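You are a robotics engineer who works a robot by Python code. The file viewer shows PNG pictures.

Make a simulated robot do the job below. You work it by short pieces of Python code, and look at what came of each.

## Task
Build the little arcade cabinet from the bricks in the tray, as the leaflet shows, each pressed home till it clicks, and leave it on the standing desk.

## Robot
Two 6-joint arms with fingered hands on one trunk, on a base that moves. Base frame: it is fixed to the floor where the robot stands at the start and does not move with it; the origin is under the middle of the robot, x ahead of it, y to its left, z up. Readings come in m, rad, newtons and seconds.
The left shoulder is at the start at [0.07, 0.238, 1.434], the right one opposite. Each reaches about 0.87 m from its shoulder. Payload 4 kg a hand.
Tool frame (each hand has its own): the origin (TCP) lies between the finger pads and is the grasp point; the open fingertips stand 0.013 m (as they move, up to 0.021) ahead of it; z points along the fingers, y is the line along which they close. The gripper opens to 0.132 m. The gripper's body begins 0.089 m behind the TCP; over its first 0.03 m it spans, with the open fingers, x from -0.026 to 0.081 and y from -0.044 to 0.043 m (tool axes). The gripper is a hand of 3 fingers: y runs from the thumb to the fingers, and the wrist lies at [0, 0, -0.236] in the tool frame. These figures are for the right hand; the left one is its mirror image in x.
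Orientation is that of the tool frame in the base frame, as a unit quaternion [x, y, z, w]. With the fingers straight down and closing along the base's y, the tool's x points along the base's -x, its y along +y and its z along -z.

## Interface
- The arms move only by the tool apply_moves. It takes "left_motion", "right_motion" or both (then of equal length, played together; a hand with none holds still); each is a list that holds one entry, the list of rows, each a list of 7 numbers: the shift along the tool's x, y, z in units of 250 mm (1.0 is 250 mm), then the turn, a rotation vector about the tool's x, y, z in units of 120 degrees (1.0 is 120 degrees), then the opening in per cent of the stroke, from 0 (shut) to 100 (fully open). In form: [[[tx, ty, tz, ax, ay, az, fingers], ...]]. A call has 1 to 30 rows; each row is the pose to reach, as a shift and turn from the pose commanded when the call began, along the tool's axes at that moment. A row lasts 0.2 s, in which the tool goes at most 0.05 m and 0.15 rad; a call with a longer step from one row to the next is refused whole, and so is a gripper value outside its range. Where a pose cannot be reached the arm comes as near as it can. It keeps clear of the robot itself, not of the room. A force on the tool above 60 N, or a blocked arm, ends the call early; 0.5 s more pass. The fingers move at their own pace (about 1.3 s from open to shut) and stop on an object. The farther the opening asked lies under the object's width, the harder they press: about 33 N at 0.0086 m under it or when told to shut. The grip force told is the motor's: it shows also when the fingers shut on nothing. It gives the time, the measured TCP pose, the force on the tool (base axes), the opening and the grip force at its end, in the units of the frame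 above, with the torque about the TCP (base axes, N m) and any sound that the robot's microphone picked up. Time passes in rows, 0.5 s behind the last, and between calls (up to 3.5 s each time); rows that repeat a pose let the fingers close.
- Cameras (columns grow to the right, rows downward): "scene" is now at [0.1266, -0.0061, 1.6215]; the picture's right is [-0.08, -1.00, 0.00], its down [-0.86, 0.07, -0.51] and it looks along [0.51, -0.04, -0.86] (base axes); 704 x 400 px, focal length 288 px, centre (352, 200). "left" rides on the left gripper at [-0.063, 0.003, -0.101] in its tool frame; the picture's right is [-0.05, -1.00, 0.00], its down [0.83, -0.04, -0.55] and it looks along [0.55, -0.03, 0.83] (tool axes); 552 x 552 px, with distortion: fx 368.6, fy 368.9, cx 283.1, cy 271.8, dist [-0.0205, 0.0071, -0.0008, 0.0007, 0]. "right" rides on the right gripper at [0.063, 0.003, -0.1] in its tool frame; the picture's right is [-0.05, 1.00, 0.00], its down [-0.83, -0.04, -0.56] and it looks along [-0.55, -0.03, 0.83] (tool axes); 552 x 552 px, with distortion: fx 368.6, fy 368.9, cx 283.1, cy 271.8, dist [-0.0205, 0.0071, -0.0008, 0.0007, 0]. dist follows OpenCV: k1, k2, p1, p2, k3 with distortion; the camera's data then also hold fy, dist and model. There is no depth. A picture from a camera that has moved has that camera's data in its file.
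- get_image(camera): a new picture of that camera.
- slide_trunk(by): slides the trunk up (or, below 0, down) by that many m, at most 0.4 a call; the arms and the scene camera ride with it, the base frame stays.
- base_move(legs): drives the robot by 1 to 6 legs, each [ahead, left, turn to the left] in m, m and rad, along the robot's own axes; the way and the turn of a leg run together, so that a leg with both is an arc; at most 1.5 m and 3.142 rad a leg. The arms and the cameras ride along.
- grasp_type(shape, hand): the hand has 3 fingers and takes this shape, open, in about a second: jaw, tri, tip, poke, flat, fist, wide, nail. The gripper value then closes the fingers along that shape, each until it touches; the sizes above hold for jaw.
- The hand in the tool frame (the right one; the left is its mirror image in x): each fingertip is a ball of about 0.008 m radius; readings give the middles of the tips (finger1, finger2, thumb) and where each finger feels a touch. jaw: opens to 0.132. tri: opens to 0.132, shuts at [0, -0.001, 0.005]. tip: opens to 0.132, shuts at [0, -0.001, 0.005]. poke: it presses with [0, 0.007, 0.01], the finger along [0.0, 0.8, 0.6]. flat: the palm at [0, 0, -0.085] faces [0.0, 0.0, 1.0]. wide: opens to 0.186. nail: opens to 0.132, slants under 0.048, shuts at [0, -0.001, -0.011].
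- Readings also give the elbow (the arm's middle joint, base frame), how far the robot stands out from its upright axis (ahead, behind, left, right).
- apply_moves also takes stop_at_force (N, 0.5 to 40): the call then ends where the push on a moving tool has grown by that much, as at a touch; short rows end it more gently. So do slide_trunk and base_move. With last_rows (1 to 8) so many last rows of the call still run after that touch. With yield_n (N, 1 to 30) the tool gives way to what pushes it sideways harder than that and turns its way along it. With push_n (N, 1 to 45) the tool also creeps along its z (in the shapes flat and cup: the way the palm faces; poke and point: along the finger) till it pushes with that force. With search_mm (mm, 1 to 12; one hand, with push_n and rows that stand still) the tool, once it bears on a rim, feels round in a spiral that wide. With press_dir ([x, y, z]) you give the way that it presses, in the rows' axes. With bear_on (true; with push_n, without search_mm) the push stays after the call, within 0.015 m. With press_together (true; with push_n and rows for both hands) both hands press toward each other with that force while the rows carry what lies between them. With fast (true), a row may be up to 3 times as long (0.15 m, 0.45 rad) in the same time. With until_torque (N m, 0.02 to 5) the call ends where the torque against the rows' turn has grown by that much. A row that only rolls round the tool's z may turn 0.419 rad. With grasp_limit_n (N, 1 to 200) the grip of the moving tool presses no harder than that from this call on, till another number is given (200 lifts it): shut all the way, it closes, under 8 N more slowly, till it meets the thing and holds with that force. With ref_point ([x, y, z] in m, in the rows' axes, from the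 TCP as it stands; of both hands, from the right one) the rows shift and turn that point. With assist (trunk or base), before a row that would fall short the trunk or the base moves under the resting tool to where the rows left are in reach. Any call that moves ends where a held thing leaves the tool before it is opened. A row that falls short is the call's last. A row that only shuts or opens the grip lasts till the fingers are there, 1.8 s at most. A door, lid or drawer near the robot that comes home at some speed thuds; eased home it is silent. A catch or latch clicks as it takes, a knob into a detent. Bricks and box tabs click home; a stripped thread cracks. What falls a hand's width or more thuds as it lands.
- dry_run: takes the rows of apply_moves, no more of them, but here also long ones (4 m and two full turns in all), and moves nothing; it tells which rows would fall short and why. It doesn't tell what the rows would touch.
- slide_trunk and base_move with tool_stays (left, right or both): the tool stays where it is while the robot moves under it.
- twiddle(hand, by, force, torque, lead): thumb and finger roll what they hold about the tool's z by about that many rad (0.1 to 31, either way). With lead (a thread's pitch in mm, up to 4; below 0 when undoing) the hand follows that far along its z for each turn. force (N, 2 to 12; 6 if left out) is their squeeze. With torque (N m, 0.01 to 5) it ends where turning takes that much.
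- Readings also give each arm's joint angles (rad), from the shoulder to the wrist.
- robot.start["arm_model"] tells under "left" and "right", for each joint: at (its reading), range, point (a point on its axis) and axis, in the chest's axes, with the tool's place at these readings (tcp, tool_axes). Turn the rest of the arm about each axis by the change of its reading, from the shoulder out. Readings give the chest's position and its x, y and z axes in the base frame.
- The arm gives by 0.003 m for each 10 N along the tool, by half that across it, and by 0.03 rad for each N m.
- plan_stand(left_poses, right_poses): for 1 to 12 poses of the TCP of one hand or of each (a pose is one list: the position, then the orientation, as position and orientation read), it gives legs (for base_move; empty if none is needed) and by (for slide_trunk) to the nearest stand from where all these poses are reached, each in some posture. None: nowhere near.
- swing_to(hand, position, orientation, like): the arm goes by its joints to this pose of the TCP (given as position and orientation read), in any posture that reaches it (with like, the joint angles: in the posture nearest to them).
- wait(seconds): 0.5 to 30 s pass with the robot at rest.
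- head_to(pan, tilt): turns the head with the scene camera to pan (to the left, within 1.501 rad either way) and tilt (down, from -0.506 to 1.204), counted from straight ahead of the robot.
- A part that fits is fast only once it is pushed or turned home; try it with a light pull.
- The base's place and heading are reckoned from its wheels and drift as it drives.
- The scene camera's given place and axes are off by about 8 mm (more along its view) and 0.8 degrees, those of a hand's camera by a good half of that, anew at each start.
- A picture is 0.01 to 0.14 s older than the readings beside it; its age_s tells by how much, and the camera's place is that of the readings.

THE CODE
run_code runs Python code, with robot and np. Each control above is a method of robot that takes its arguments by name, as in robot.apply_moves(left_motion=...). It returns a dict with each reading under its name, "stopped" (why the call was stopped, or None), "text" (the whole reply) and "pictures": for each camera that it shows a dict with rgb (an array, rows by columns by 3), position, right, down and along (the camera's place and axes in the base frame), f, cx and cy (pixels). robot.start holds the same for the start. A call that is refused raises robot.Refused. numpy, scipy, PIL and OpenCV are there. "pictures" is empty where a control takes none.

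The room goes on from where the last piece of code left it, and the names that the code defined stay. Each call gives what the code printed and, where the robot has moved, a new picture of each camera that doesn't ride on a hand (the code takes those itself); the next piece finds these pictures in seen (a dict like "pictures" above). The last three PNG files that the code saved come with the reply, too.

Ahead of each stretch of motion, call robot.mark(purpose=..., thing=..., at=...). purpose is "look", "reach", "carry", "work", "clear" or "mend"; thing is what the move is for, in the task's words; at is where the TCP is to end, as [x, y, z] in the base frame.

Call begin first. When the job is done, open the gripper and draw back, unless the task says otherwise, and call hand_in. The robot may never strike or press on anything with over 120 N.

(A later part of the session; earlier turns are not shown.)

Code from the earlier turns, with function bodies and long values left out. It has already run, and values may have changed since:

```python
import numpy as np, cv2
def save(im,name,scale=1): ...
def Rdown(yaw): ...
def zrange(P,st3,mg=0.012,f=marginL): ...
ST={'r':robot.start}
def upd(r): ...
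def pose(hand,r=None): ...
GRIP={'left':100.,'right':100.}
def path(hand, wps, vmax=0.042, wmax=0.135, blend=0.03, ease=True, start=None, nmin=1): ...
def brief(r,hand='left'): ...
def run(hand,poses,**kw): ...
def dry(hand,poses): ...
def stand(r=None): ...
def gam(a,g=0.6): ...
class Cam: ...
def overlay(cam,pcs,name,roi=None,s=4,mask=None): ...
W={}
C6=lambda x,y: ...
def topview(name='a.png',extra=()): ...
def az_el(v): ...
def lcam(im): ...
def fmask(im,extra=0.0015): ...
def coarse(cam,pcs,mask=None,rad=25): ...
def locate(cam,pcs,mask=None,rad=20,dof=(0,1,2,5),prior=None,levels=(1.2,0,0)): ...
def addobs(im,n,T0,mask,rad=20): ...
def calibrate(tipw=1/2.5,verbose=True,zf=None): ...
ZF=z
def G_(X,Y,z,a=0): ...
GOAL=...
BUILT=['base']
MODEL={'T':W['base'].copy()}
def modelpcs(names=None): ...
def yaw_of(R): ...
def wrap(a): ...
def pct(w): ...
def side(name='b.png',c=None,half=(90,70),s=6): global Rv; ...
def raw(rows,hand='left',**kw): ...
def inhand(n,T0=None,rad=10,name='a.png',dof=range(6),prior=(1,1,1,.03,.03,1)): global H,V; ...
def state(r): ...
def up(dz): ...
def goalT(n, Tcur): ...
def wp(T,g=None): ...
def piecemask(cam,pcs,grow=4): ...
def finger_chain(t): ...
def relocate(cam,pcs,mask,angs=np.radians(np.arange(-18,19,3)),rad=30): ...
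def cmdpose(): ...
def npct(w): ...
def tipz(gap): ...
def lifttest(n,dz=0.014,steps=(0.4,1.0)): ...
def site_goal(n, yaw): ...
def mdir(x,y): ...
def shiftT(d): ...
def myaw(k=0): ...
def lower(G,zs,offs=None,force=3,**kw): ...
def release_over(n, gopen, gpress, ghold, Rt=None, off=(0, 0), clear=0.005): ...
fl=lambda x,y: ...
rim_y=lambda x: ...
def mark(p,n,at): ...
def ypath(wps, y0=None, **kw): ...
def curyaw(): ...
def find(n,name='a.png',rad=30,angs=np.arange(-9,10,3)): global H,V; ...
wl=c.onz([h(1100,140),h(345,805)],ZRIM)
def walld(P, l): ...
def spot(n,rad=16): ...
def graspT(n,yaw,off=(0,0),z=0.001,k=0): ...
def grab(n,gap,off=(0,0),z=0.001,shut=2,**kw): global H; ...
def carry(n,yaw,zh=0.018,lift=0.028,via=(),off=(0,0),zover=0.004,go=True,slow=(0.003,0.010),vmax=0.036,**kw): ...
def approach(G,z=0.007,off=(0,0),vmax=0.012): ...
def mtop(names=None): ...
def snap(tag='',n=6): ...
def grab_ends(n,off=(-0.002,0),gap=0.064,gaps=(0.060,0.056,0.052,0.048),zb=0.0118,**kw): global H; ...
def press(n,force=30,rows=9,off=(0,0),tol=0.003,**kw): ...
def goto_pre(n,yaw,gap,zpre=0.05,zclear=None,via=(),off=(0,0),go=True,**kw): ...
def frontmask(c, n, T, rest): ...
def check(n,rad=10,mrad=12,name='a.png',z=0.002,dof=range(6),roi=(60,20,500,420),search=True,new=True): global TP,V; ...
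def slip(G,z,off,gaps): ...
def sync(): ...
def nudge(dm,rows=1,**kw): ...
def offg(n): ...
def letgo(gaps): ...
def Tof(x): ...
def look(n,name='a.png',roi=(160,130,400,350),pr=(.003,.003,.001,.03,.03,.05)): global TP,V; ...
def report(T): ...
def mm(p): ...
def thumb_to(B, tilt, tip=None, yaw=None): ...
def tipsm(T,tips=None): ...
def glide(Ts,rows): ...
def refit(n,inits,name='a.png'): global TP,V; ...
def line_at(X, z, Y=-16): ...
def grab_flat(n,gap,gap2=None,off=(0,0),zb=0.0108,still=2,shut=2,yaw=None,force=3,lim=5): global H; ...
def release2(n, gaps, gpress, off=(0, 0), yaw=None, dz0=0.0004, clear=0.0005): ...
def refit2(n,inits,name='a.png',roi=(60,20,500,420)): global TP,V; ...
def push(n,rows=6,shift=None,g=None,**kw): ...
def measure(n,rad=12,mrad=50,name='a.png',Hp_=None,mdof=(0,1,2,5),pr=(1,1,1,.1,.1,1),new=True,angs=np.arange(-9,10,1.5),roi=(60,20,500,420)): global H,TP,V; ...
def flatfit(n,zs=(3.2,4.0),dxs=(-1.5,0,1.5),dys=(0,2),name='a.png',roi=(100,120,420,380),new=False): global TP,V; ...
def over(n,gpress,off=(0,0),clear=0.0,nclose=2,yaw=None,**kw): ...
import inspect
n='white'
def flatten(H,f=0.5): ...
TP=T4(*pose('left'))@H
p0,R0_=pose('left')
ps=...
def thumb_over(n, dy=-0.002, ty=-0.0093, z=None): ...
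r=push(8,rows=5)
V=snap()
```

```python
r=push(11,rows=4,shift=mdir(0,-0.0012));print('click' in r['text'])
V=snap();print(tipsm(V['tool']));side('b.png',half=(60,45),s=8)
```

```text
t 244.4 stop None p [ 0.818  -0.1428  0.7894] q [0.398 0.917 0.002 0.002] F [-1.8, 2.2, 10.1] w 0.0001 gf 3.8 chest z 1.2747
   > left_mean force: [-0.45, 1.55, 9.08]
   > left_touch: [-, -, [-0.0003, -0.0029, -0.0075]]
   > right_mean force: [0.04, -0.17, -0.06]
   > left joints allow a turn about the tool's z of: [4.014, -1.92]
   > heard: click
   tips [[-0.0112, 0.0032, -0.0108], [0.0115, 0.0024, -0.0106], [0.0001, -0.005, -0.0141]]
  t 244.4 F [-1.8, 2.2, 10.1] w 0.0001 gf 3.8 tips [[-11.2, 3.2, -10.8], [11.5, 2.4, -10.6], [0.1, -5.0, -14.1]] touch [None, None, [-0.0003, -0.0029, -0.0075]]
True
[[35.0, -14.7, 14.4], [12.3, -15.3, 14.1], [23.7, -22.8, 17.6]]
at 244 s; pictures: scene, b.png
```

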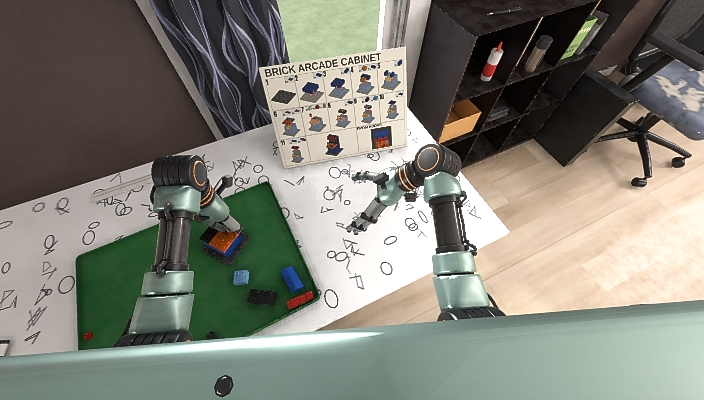

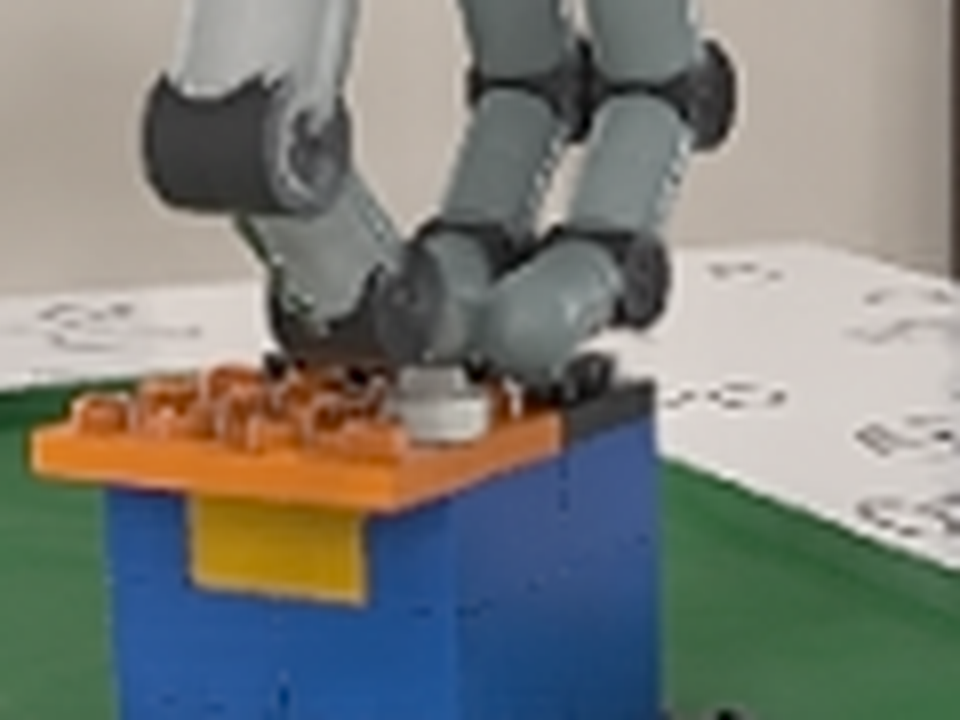

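```python
BUILT.append('white');n='red'
print(wl)
r=goto_pre(n,-2.02,0.017,zpre=0.036)
if isinstance(r,dict):
    find(n)
    print('wall',walld(W[n][:3,3],wl))
    save(gam(V['rgb'],0.8),'b.png',2)
```

```text
[[0.6432 0.2345 0.7267]
 [0.8932 0.2664 0.7267]]
commanded - measured [ 0.0003 -0.0009 -0.0068]
14 left hand would fall short: row 10, 11, 12, 13, 14 (row 10: the arm can't take that pose from this posture; short by 0.005 m and 0.017 rad; the last pose is in reach with the trunk moved by 0.05 m; with assist the robot looks for a place from which the rows are in reach)
left fingertips at the last pose, as now bent (base frame): [[0.685, 0.211, 0.766], [0.695, 0.232, 0.766], [0.683, 0.225, 0.769]]
at 244 s; pictures: scene
```

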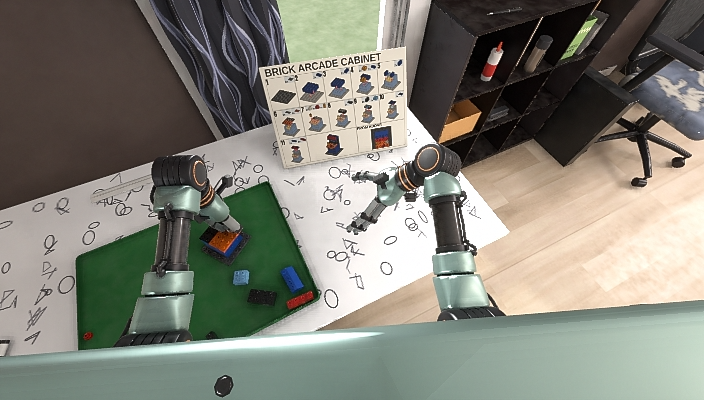

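```python
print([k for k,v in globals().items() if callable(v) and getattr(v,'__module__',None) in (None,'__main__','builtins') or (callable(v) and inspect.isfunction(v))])
print({k:v for k,v in ST['r'].items() if k not in('pictures','text')})
print(robot.start['arm_model']['left'])
```

```text
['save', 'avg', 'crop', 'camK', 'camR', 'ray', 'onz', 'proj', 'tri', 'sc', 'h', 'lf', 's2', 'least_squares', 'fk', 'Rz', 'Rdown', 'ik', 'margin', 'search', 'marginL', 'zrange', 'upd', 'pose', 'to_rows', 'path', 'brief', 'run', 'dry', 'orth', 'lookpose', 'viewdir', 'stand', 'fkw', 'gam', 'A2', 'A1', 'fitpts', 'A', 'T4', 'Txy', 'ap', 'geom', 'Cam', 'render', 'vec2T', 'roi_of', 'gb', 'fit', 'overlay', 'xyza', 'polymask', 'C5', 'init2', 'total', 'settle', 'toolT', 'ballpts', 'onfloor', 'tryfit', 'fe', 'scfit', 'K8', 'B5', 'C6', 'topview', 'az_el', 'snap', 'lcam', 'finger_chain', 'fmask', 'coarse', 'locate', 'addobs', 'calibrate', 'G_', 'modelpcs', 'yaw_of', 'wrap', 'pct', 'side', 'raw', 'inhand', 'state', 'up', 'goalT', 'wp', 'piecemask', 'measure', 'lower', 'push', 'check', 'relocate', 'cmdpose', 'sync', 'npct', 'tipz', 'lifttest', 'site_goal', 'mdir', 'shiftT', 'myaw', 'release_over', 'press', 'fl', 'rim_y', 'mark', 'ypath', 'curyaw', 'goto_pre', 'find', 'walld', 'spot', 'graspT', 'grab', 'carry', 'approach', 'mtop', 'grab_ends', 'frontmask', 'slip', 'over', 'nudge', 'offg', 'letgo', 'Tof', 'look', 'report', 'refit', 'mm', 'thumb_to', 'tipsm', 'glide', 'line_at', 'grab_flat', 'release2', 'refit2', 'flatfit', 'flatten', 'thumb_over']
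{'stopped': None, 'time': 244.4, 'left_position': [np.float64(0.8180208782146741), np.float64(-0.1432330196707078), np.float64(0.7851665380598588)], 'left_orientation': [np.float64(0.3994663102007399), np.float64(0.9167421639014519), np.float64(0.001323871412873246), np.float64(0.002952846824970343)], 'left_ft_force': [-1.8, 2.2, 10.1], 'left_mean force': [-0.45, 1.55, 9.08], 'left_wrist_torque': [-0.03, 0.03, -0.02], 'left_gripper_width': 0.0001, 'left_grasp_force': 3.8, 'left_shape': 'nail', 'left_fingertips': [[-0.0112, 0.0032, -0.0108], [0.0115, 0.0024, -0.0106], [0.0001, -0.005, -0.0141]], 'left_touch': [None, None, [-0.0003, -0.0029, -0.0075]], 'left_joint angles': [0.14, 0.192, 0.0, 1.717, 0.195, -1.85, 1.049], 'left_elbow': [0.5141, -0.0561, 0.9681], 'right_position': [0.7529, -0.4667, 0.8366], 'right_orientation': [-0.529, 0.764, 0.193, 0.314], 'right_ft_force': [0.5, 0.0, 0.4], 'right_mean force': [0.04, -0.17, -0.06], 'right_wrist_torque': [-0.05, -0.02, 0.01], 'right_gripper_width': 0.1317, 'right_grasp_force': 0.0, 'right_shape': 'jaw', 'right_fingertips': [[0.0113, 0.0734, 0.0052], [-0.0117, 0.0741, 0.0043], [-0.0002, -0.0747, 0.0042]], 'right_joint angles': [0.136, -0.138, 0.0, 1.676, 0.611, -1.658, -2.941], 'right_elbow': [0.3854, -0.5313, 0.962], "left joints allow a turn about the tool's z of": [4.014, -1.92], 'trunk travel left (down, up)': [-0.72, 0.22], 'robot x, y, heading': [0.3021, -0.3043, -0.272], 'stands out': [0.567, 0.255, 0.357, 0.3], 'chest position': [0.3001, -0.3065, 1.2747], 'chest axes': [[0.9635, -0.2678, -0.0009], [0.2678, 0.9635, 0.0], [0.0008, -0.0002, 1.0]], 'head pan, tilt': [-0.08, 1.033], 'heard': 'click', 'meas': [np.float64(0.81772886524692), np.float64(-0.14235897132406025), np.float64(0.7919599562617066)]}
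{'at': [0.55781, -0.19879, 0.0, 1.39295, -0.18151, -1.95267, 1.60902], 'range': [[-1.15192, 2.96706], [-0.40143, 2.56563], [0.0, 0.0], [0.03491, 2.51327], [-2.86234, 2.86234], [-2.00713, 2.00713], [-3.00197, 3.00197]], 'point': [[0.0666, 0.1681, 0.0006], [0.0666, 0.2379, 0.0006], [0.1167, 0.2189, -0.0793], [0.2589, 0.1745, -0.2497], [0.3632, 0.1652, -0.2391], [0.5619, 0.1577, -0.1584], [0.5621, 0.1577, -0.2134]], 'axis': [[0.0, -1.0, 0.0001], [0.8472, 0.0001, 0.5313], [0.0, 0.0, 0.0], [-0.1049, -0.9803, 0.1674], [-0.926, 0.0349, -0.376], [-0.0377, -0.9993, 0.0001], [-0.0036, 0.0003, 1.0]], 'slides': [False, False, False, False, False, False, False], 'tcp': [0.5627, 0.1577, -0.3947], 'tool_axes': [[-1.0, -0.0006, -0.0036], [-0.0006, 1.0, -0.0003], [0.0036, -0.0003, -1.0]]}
at 244 s; pictures: none, as the robot has not moved
```

```python
st=stand();print(st)
rem=['red','yel','k24','k12a','k12b','lb22','bp34','r14','b14']
for st3 in [st[:3],(st[0]-0.02,st[1]-0.06,st[2]),(st[0],st[1],st[2]-0.2)]:
    print(st3)
    for k in rem:
        P=W[k][:3,3];Gk=(MODEL['T']@GOAL[k])[:3,3]
        print(' ',k,'pick',zrange((P[0],P[1],(0.712,0.77)),st3,mg=0.006),'site',zrange((Gk[0],Gk[1],(Gk[2]-0.005,Gk[2]+0.04)),st3,mg=0.006))
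```

```text
(0.3021, -0.3043, -0.272, 1.2747)
(0.3021, -0.3043, -0.272)
  red pick (np.float64(1.29), np.float64(1.41)) site (np.float64(1.28), np.float64(1.49))
  yel pick (np.float64(1.34), np.float64(1.48)) site (np.float64(1.28), np.float64(1.49))
  k24 pick (np.float64(1.22), np.float64(1.49)) site (np.float64(1.26), np.float64(1.49))
  k12a pick (np.float64(1.17), np.float64(1.49)) site (np.float64(1.28), np.float64(1.49))
  k12b pick (np.float64(1.33), np.float64(1.48)) site (np.float64(1.28), np.float64(1.49))
  lb22 pick (np.float64(1.23), np.float64(1.49)) site (np.float64(1.28), np.float64(1.49))
  bp34 pick (np.float64(1.3), np.float64(1.49)) site (np.float64(1.31), np.float64(1.49))
  r14 pick (np.float64(1.4), np.float64(1.49)) site (np.float64(1.32), np.float64(1.49))
  b14 pick (np.float64(1.32), np.float64(1.49)) site (np.float64(1.31), np.float64(1.49))
(0.28209999999999996, -0.3643, -0.272)
  red pick (np.float64(1.28), np.float64(1.35)) site (np.float64(1.26), np.float64(1.49))
  yel pick (np.float64(1.34), np.float64(1.44)) site (np.float64(1.24), np.float64(1.49))
  k24 pick (np.float64(1.21), np.float64(1.49)) site (np.float64(1.23), np.float64(1.47))
  k12a pick (np.float64(1.24), np.float64(1.49)) site (np.float64(1.26), np.float64(1.48))
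  k12b pick (np.float64(1.33), np.float64(1.44)) site (np.float64(1.24), np.float64(1.49))
  lb22 pick (np.float64(1.19), np.float64(1.49)) site (np.float64(1.25), np.float64(1.49))
  bp34 pick (np.float64(1.31), np.float64(1.46)) site (np.float64(1.28), np.float64(1.49))
  r14 pick (np.float64(1.25), np.float64(1.49)) site (np.float64(1.29), np.float64(1.49))
  b14 pick (np.float64(1.23), np.float64(1.49)) site (np.float64(1.28), np.float64(1.49))
(0.3021, -0.3043, -0.47200000000000003)
  red pick (np.float64(1.33), np.float64(1.41)) site (np.float64(1.21), np.float64(1.49))
  yel pick (np.float64(1.32), np.float64(1.47)) site (np.float64(1.13), np.float64(1.49))
  k24 pick (np.float64(1.2), np.float64(1.49)) site (np.float64(1.1), np.float64(1.49))
  k12a pick (np.float64(1.24), np.float64(1.49)) site (np.float64(1.21), np.float64(1.49))
  k12b pick (np.float64(1.33), np.float64(1.47)) site (np.float64(1.18), np.float64(1.49))
  lb22 pick (np.float64(1.09), np.float64(1.49)) site (np.float64(1.12), np.float64(1.49))
  bp34 pick (np.float64(1.33), np.float64(1.49)) site (np.float64(1.15), np.float64(1.49))
  r14 pick (np.float64(1.31), np.float64(1.49)) site (np.float64(1.18), np.float64(1.49))
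  b14 pick (np.float64(1.21), np.float64(1.49)) site (np.float64(1.15), np.float64(1.49))
at 244 s; pictures: none, as the robot has not moved
```

```python
mark('clear','white',pose('left')[0]+[0,0,0.11])
r=robot.slide_trunk(by=0.105);upd(r);brief(r,'left')
pre=np.array([*W[n][:2,3],ZF+0.036])
ps=ypath([(pre,-2.02,pct(0.017))],vmax=0.042)
t=dry('left',ps);print(len(ps),t)
if 'short' not in t:
    mark('reach',n,pre);r=run('left',ps);state(r)
    find(n);print('wall',walld(W[n][:3,3],wl));save(gam(V['rgb'],0.8),'b.png',2)
```

```text
t 246.2 stop None p [ 0.8191 -0.143   0.8889] q [0.398 0.917 0.001 0.   ] F [0.6, 0.3, 0.4] w 0.0001 gf 4.0 chest z 1.3782
12 every row is in reach
left fingertips at the last pose, as now bent (base frame): [[0.685, 0.211, 0.766], [0.695, 0.233, 0.766], [0.682, 0.226, 0.768]]
t 250.3 stop None p [0.6856 0.2239 0.7541] q [ 0.848  0.53   0.001 -0.001] F [0.1, -0.4, -0.9] w 0.0169 gf 0.0 chest z 1.3794
   > left joints allow a turn about the tool's z of: [2.443, -3.491]
  t 250.3 F [0.1, -0.4, -0.9] w 0.0169 gf 0.0 tips [[-11.2, 15.9, -11.1], [12.2, 16.9, -10.6], [0.4, -17.6, -12.9]] touch None
red [0.6881 0.2252 0.7169 0.    ] was [0.687  0.2226 0.7167 0.    ] q 0.68 sig [0.0001 0.0001 0.0003]
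wall 0.014816384014491294
at 250 s; pictures: scene, a.png, b.png
```

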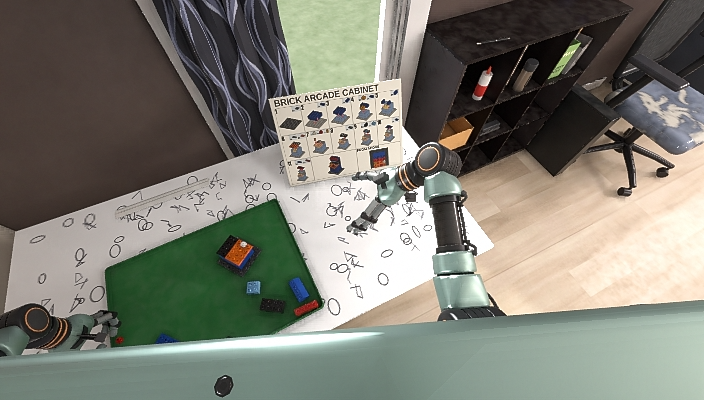

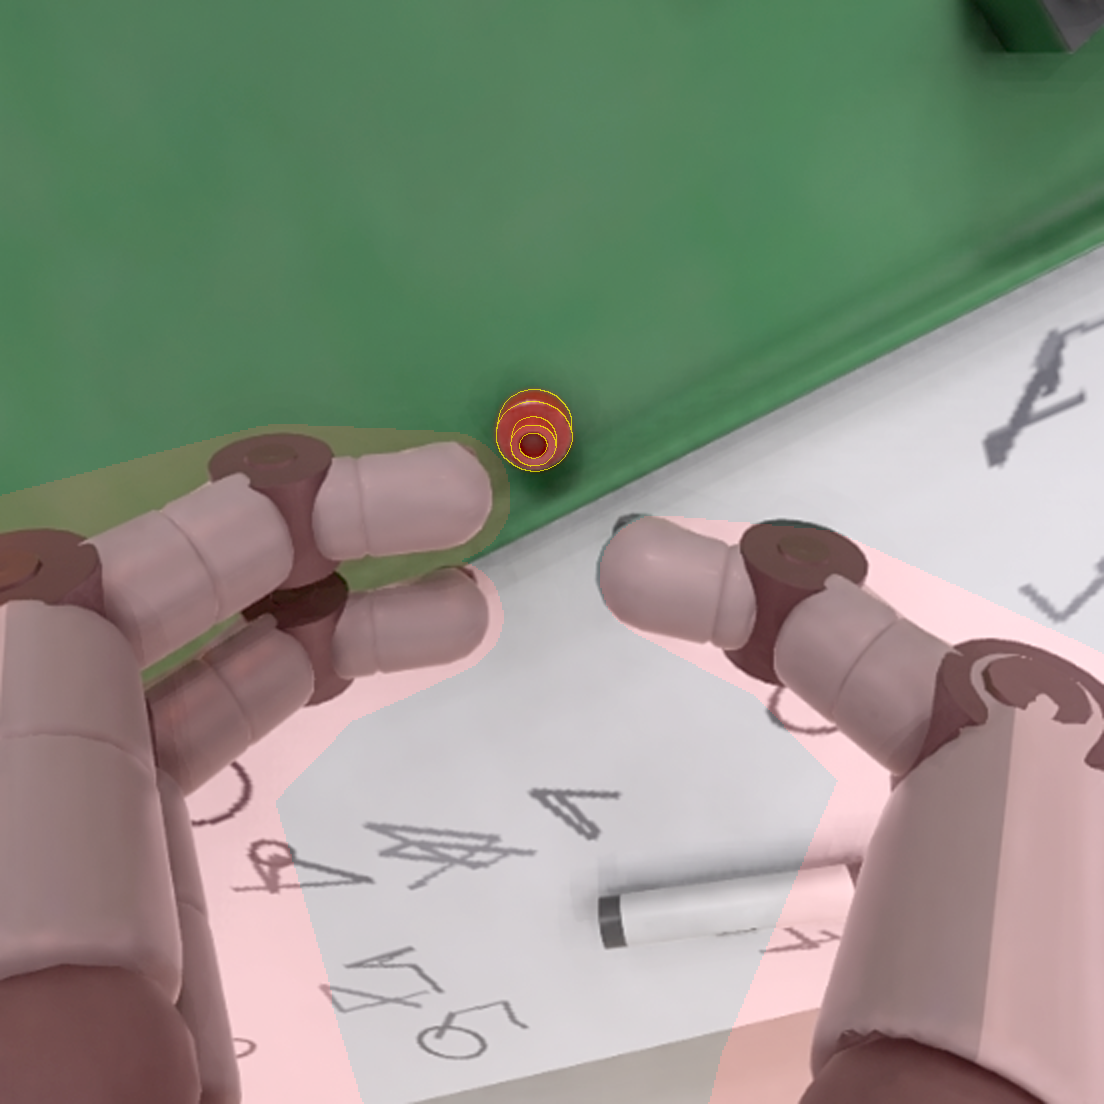

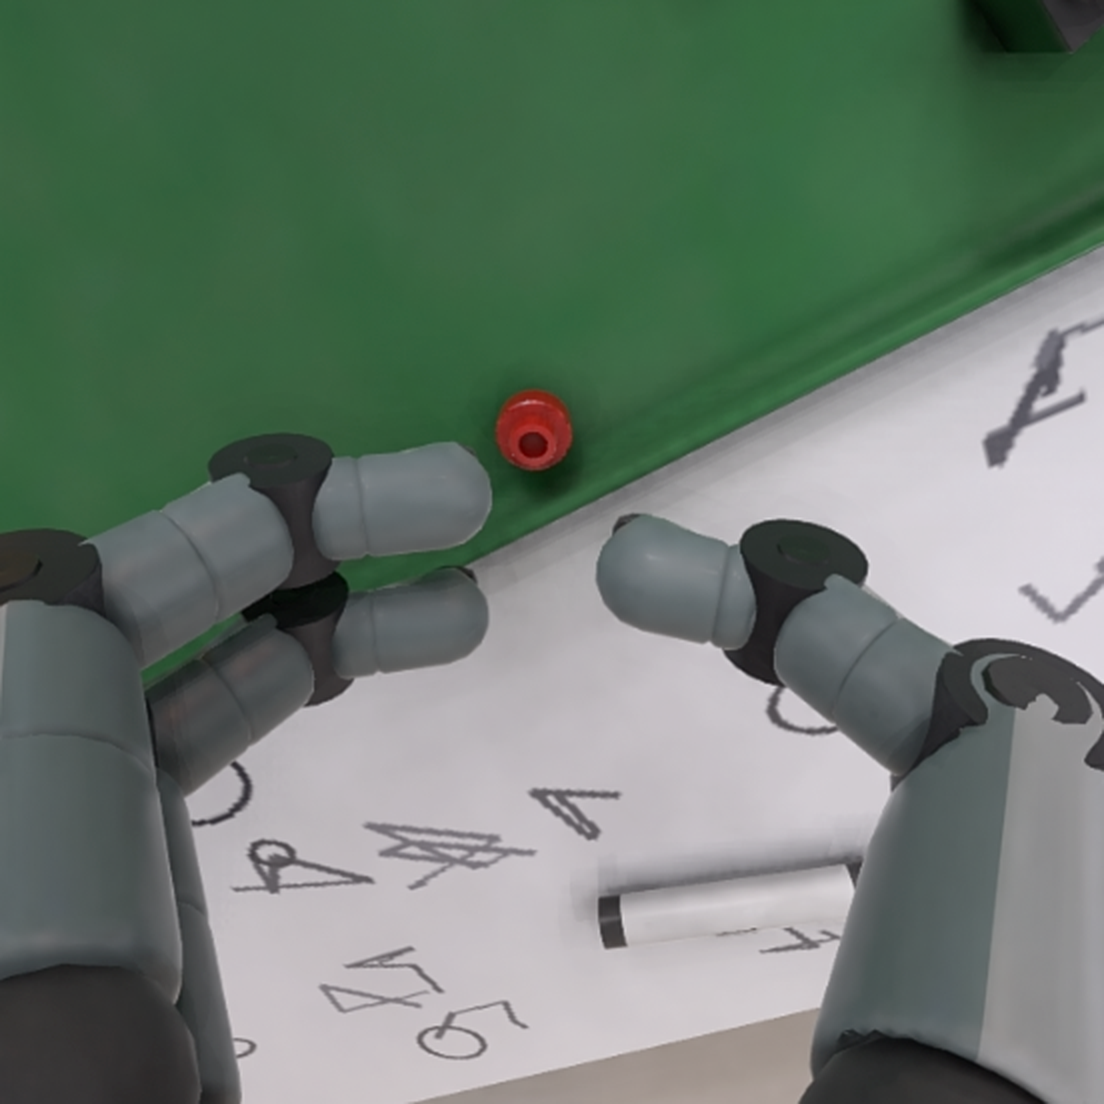

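```python
c=lcam(V); print(c.T[:3,3]); print([a for a in dir(c) if not a.startswith('_')])
a=V['rgb'].astype(float)
g=a[...,1]-a[...,0]
pts=[]
for x in range(250,550,6):
    y0=int(274+(x-250)*(121.5-274)/(552-250));col=g[y0-10:y0+10,x]
    k=np.argmin(np.diff(col));pts.append((x,y0-10+k+0.5))
pts=np.array(pts)
save(gam(V['rgb'][60:300,220:552],0.6),'a.png',4)
```

```text
[0.6566 0.1672 0.8632]
['K', 'T', 'd', 'onz', 'proj', 'rgb']
at 250 s; pictures: a.png
```

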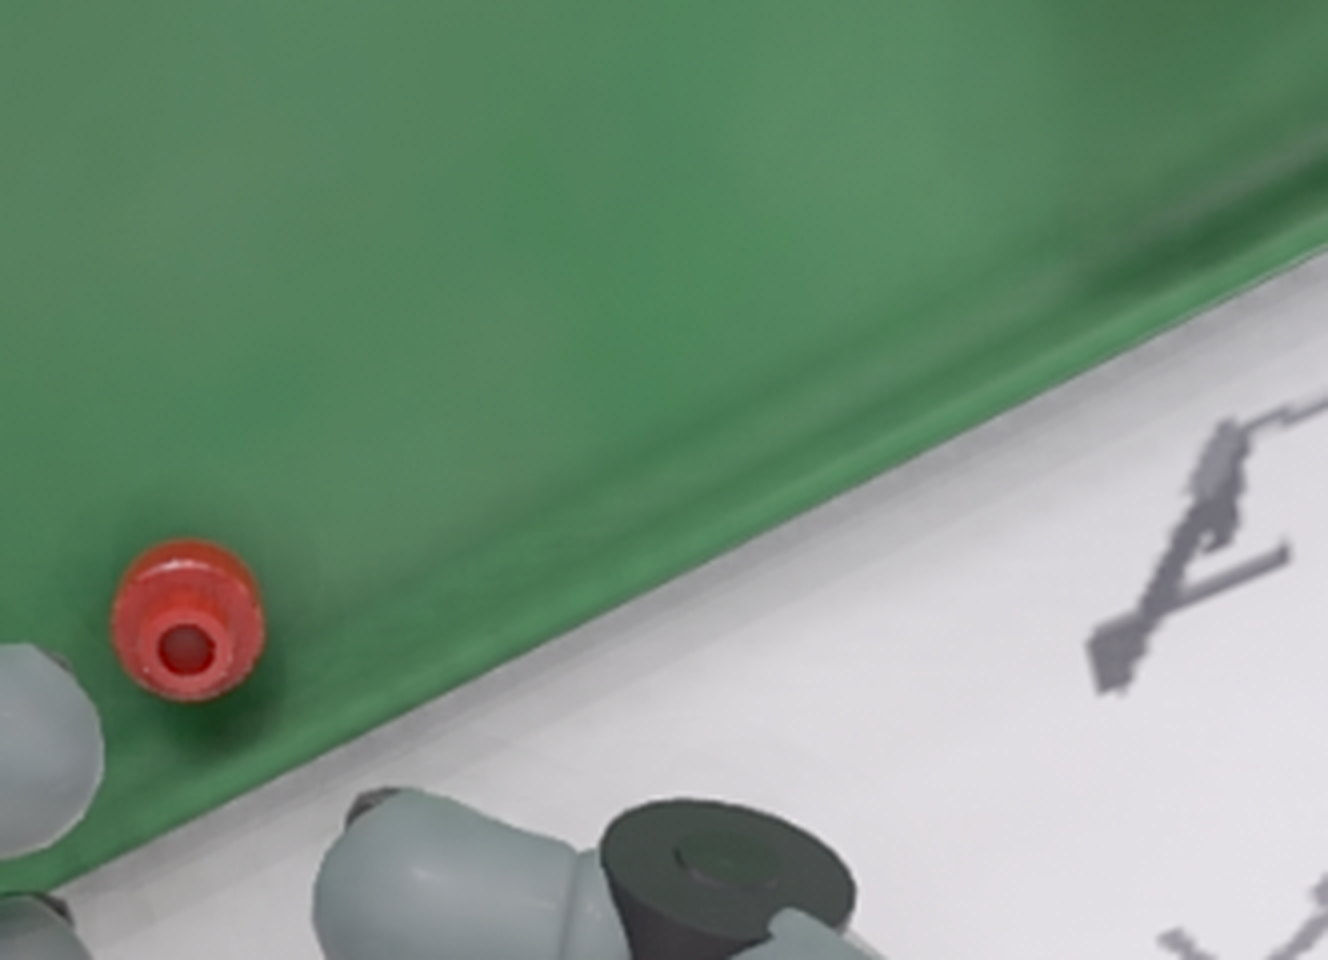

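```python
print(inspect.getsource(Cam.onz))
for zz in (0.008,0.010,0.012):
    P=np.array([np.ravel(c.onz(p,ZF+zz)) for p in pts]);k=np.polyfit(P[:,0],P[:,1],1)
    l=np.array([[0.65,np.polyval(k,0.65),0],[0.9,np.polyval(k,0.9),0]]);print(zz,k,np.std(P[:,1]-np.polyval(k,P[:,0])),walld(W[n][:3,3],l))
    if zz==0.010: wl2=l
def px(u,v): return np.array([220+u/4-0.375,60+v/4-0.375])
for nm,p in dict(lightrim_in=px(900,430),dark_mid=px(900,400),spec=px(1150,230),shadow=px(700,430),darkin=px(1200,215),darkout=px(1200,275)).items():
    print(nm,[round(float(walld(np.ravel(c.onz(p,ZF+z)),wl2))*1000,1) for z in (0,0.003,0.006,0.010)])
for k in ['yel','k12b','bp34']: 
    try: spot(k)
    except Exception as e: print(k,e)
```

```text
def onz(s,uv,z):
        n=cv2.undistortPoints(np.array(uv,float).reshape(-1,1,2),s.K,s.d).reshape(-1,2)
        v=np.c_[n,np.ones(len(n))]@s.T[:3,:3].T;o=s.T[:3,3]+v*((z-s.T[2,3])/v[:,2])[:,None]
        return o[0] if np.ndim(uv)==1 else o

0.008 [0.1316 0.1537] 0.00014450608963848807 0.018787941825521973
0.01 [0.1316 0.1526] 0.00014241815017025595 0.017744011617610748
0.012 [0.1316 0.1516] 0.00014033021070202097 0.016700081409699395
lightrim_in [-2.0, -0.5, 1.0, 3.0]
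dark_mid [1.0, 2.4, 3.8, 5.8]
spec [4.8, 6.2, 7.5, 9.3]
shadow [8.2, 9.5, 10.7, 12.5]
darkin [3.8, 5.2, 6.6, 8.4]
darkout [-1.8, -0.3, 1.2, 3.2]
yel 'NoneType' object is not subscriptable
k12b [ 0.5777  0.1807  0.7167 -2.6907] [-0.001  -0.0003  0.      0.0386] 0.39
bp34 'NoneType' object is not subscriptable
at 250 s; pictures: none, as the robot has not moved
```

```python
for t in ST['r']['left_fingertips']: print(np.round(np.array(finger_chain(t))*1000,1).tolist())
for t in [[-0.012, 0.0094, -0.0115], [0.0119, 0.011, -0.0106], [0.0002, -0.0133, -0.0134]]: print(np.round(np.array(finger_chain(t))*1000,1).tolist())
side('b.png',half=(60,45),s=8)
```

```text
[[-11.2, 15.9, -11.1], [-11.2, 36.9, -20.5], [-11.2, 53.9, -46.4], [-11.2, 30.0, -88.0]]
[[12.2, 16.9, -10.6], [12.2, 37.9, -20.0], [12.2, 54.0, -46.4], [12.2, 30.0, -88.0]]
[[0.4, -17.6, -12.9], [0.4, -38.6, -22.3], [0.4, -56.2, -47.8], [0.4, -30.0, -88.0]]
[[-12.0, 9.4, -11.5], [-12.0, 30.4, -20.9], [-12.0, 50.4, -44.6], [-12.0, 30.0, -88.0]]
[[11.9, 11.0, -10.6], [11.9, 32.0, -20.0], [11.9, 50.7, -44.7], [11.9, 30.0, -88.0]]
[[0.2, -13.3, -13.4], [0.2, -34.3, -22.8], [0.2, -54.2, -46.5], [0.2, -30.0, -88.0]]
at 250 s; pictures: b.png
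```

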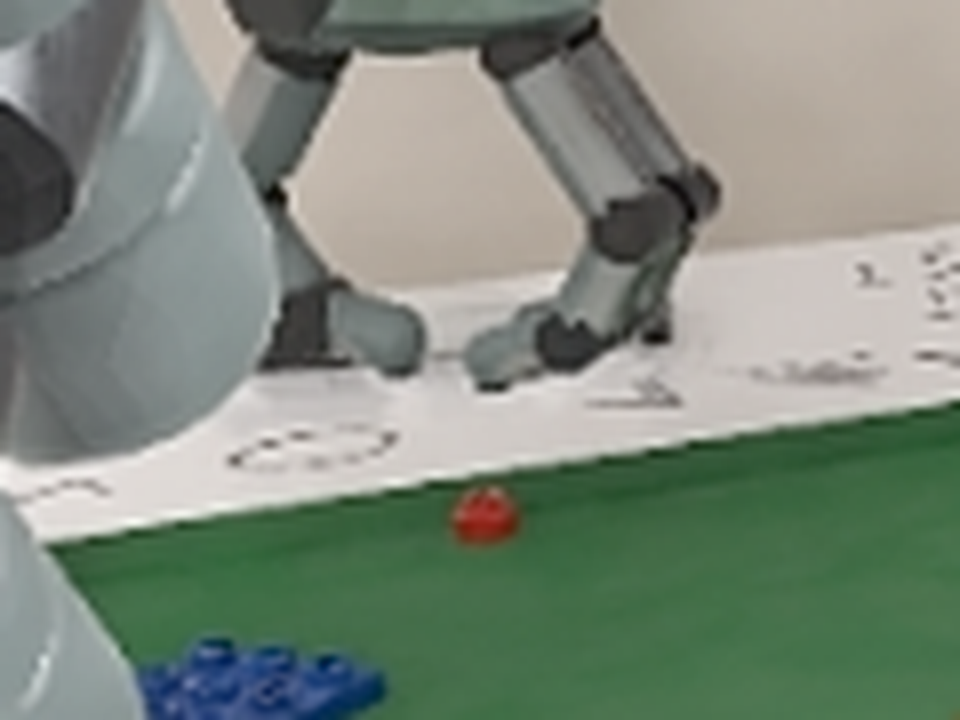

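```python
wl=wl2.copy()
p0,R0_=sync();yw=-1.737;R=Rdown(yw);Pp=W[n][:3,3]
pt=np.array([*Pp[:2],ZF+0.0118-0.011])-R@np.array([0.0042,0.002,0])
wd=-np.array([np.cos(0.131),np.sin(0.131),0])
for nm,t in (('f2',[0.012,0.0165,-0.011]),('f2c',[0.012,0.0105,-0.011]),('th',[0,-0.0176,-0.012]),('thj',[0,-0.0386,-0.022])): print(nm,round(float(walld(pt+R@np.array(t),wl))*1000,1))
g=pct(0.017)
ps=path('left',[(pt+[0,0,0.018],R,g),(pt,R,g)],vmax=0.018,blend=0.006)
ps+=[(pt+wd*0.003,R,g),(pt+wd*0.008,R,g),(pt+wd*0.011,R,g)]
mark('reach',n,ps[-1][0]);r=run('left',ps);state(r)
V=snap('red nest');c=lcam(V);mk=fmask(V)
f=locate(c,[('rp',shiftT(wd*0.006)@W[n])],mk,25,dof=(0,1),levels=(2,1.2,0,0));W[n]=f['T'];print('in tool',(np.linalg.inv(V['tool'])@W[n])[:3,3],f['q'],'wall',walld(W[n][:3,3],wl))
overlay(c,[('rp',W[n])],'a.png',roi=(100,100,452,400),s=3,mask=mk);side('b.png',half=(60,45),s=8)
```

```text
f2 14.5
f2c 12.8
th 16.0
thj 9.9
t 252.3 stop None p [0.6764 0.2162 0.7162] q [ 0.763  0.647  0.002 -0.003] F [-0.8, 0.0, 0.5] w 0.0169 gf 0.1 chest z 1.3794
   > left joints allow a turn about the tool's z of: [2.618, -3.316]
  t 252.3 F [-0.8, 0.0, 0.5] w 0.0169 gf 0.1 tips [[-11.2, 15.9, -11.1], [12.2, 16.9, -10.6], [0.4, -17.6, -12.9]] touch None
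in tool [0.0071 0.0042 0.0004] 0.6151545 wall 0.01772153912582858
at 252 s; pictures: scene, a.png, b.png
```

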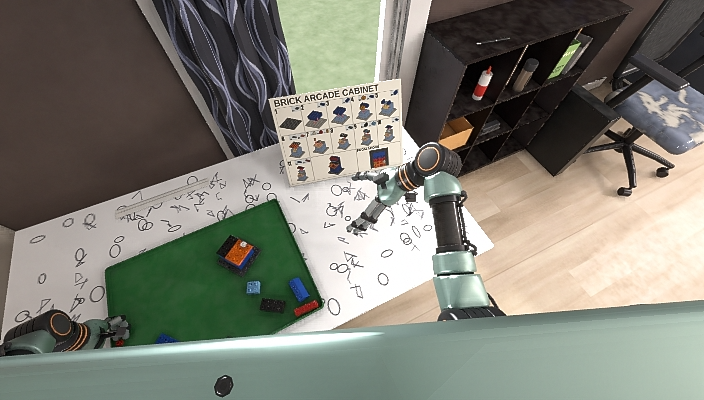

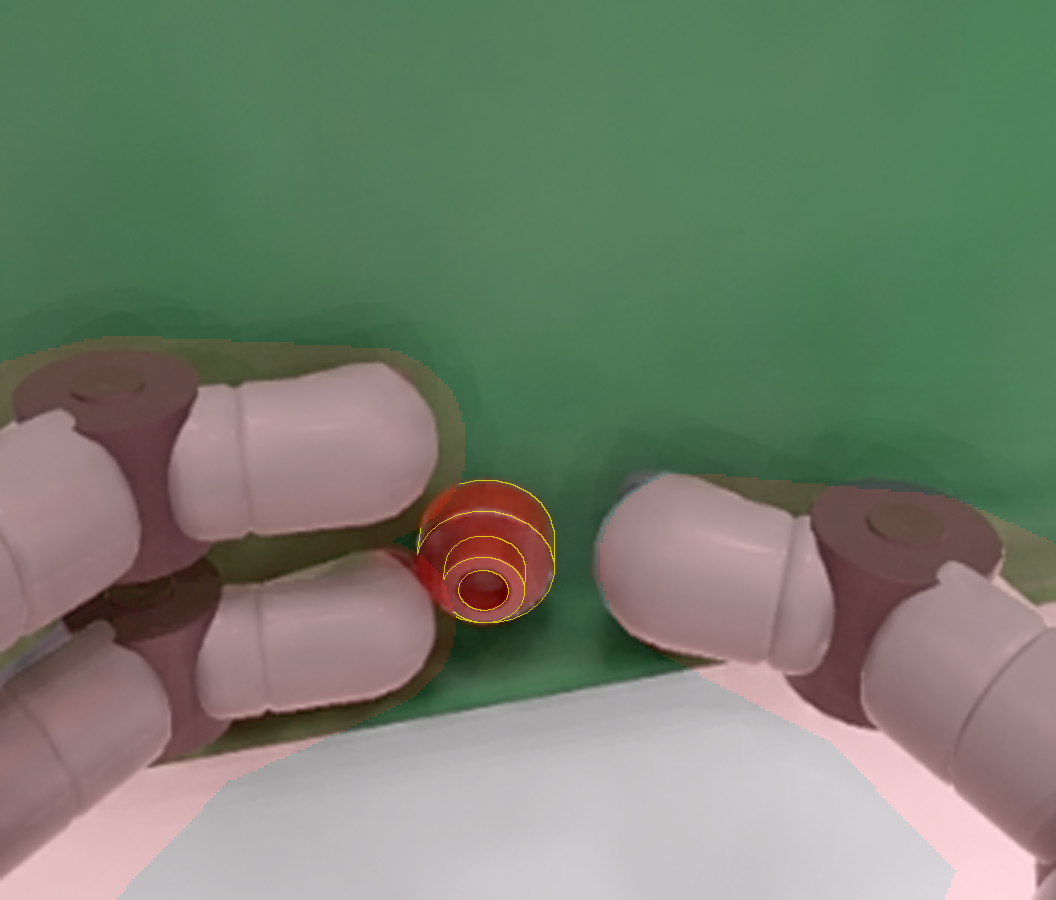

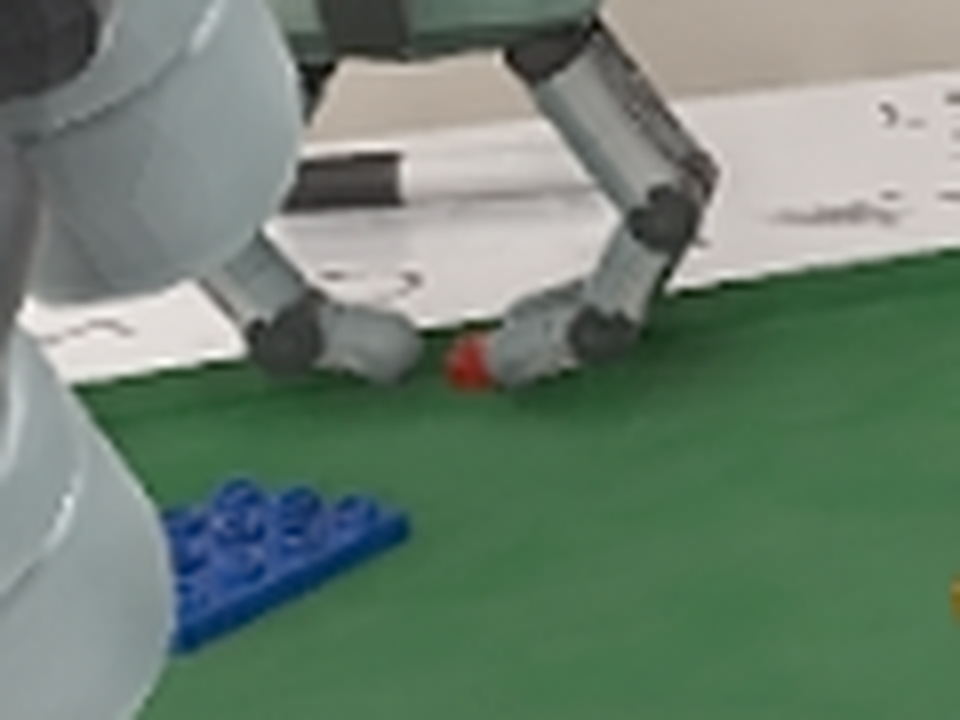

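```python
p0,R0_=pose('left');print('tool to wall',walld(p0,wl),p0)
R=Rdown(-1.737);pt=np.array([*W[n][:2,3],ZF+0.0003])-R@np.array([0.0019,0.0022,0]);print(walld(pt,wl),pt)
mark('reach',n,pt);g=GRIP['left']
r=run('left',[(p0+(pt-p0)*0.6,R,g),(pt,R,g)]);state(r)
d=[float(x) for x in pose('left')[1].T@np.array([0,0,-1.])]
r=raw([(0,0,0,0,0,0,g)]*1+[(0,0,0,0,0,0,0)]*2,push_n=3,press_dir=d,grasp_limit_n=4);state(r)
T=inhand(n,dof=(0,1,2,3,4));side('b.png',half=(60,45),s=8)
```

```text
tool to wall 0.023328307971935792 [0.6745 0.2178 0.7173]
0.018894434842809085 [0.6773 0.2227 0.717 ]
t 253.3 stop None p [0.6801 0.2194 0.7169] q [ 0.762  0.648 -0.001  0.002] F [-0.6, -2.6, 0.4] w 0.017 gf 0.1 chest z 1.3795
   > left_touch: [-, -, [0.0043, -0.0391, -0.01]]
   > left joints allow a turn about the tool's z of: [2.618, -3.316]
  t 253.3 F [-0.6, -2.6, 0.4] w 0.017 gf 0.1 tips [[-11.2, 15.9, -11.1], [12.2, 16.9, -10.6], [0.4, -17.6, -12.9]] touch [None, None, [0.0043, -0.0391, -0.01]]
t 254.6 stop None p [0.6799 0.2204 0.7157] q [ 0.762  0.648 -0.001  0.002] F [0.1, -1.0, 1.6] w 0.0066 gf 4.6 chest z 1.3796
   > left_mean force: [-0.47, -1.44, 3.14]
   > left_touch: [[-0.0074, 0.005, -0.0038], [0.0084, 0.0051, -0.0043], [0.0006, -0.0072, -0.0034]]
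   > right_mean force: [-0.07, -0.01, -0.19]
   > left joints allow a turn about the tool's z of: [2.618, -3.316]
   tips [[-0.0118, 0.01, -0.0116], [0.0127, 0.0106, -0.0108], [0.0001, -0.0129, -0.0117]]
  t 254.6 F [0.1, -1.0, 1.6] w 0.0066 gf 4.6 tips [[-11.8, 10.0, -11.6], [12.7, 10.6, -10.8], [0.1, -12.9, -11.7]] touch [[-0.0074, 0.005, -0.0038], [0.0084, 0.0051, -0.0043], [0.0006, -0.0072, -0.0034]]
in tool [0.0002 0.002  0.0006] tilt [-0.0086 -0.0181] yaw 1.7354 world [ 0.6805  0.2214  0.7168 -0.0001] q 0.44
at 255 s; pictures: scene, a.png, b.png
```

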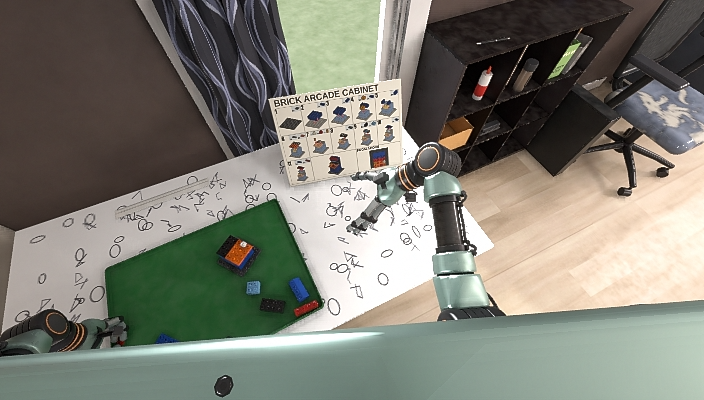

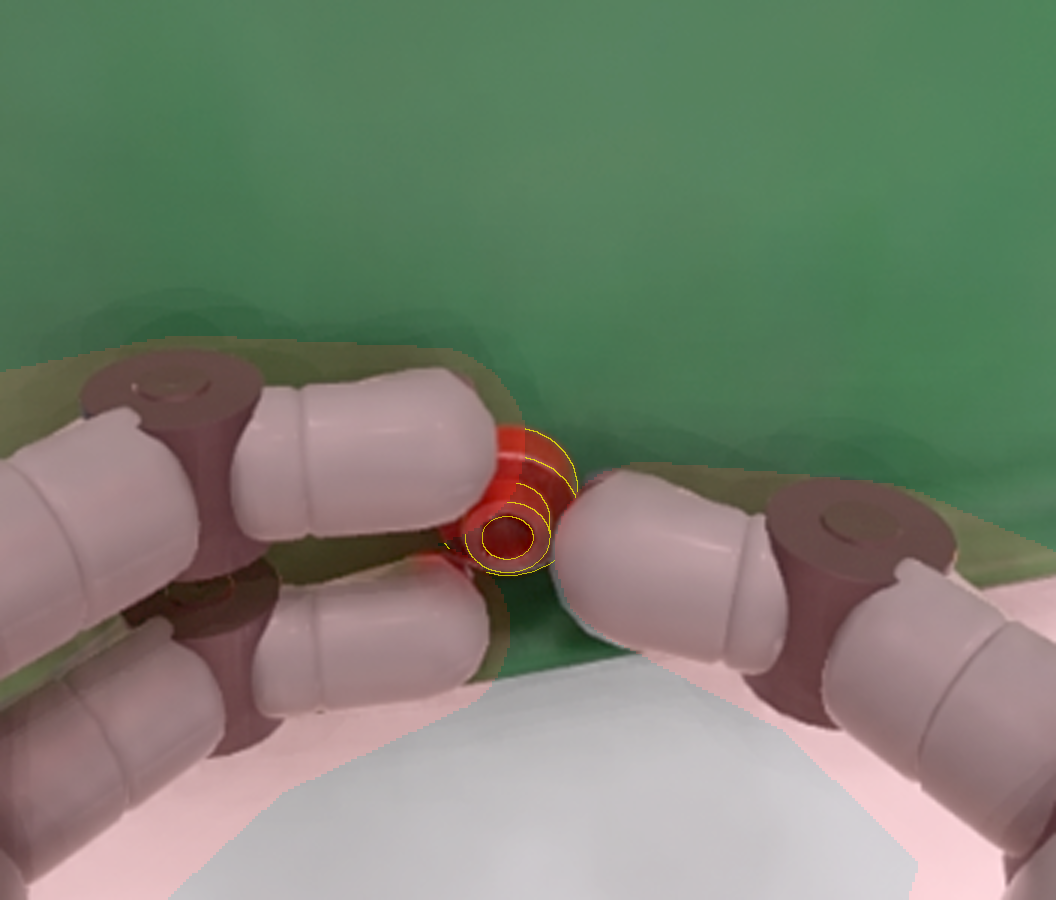

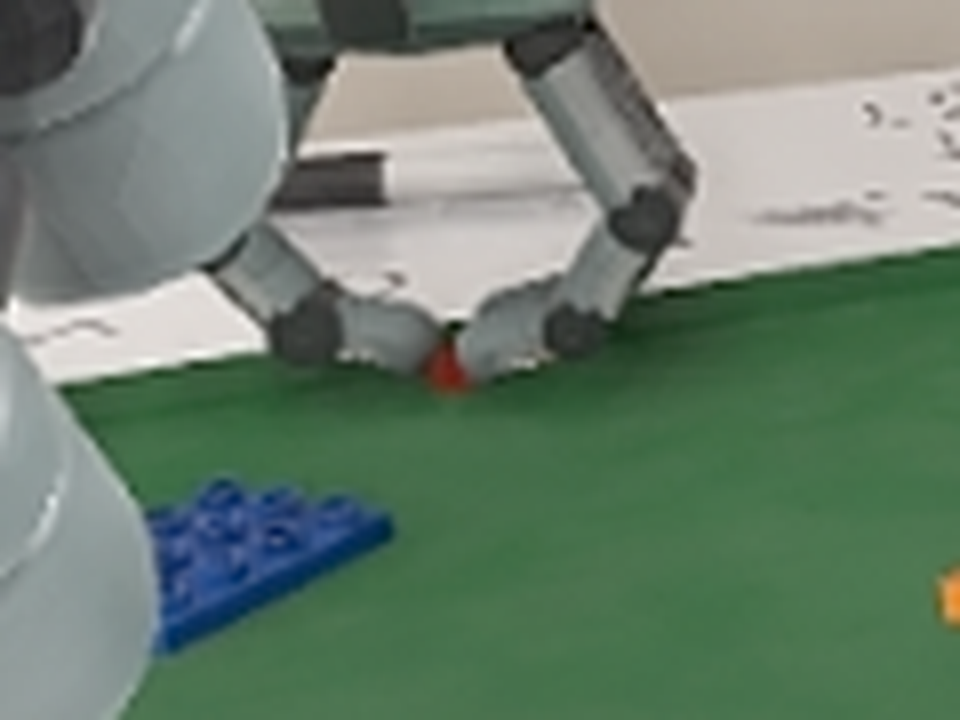

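```python
r=carry(n,myaw(-2),zh=0.013,lift=0.035,slow=(0.003,0.010,0.018),zover=0.006)
if isinstance(r,dict):
    G=measure(n,rad=8,mrad=40);side('b.png',half=(60,45),s=8)
```

```text
t 260.2 stop None p [ 0.7937 -0.1458  0.7989] q [ 0.918 -0.396 -0.001 -0.012] F [0.2, 0.3, -0.5] w 0.004 gf 3.0 chest z 1.3795
   > left_touch: [[-0.0079, 0.004, -0.0031], [0.0069, 0.0052, -0.0026], [0.0002, -0.0064, -0.0032]]
   > left joints allow a turn about the tool's z of: [0.873, -5.061]
  t 260.2 F [0.2, 0.3, -0.5] w 0.004 gf 3.0 tips [[-11.9, 10.2, -9.8], [11.7, 9.5, -10.1], [0.3, -12.7, -10.8]] touch [[-0.0079, 0.004, -0.0031], [0.0069, 0.0052, -0.0026], [0.0002, -0.0064, -0.0032]]
held: in tool [-0.0019  0.0026 -0.0012] tilt [ 0.0255 -0.1062] q 0.46 []
model [ 0.8148 -0.113   0.7169 -0.8132] moved [ 0.0005 -0.0002 -0.001   0.0032] q 0.61
piece vs goal (model axes) mm [ 0.71  1.67 13.28] rot [-0.0864  0.039  -0.0021]
at 260 s; pictures: scene, a.png, b.png
```

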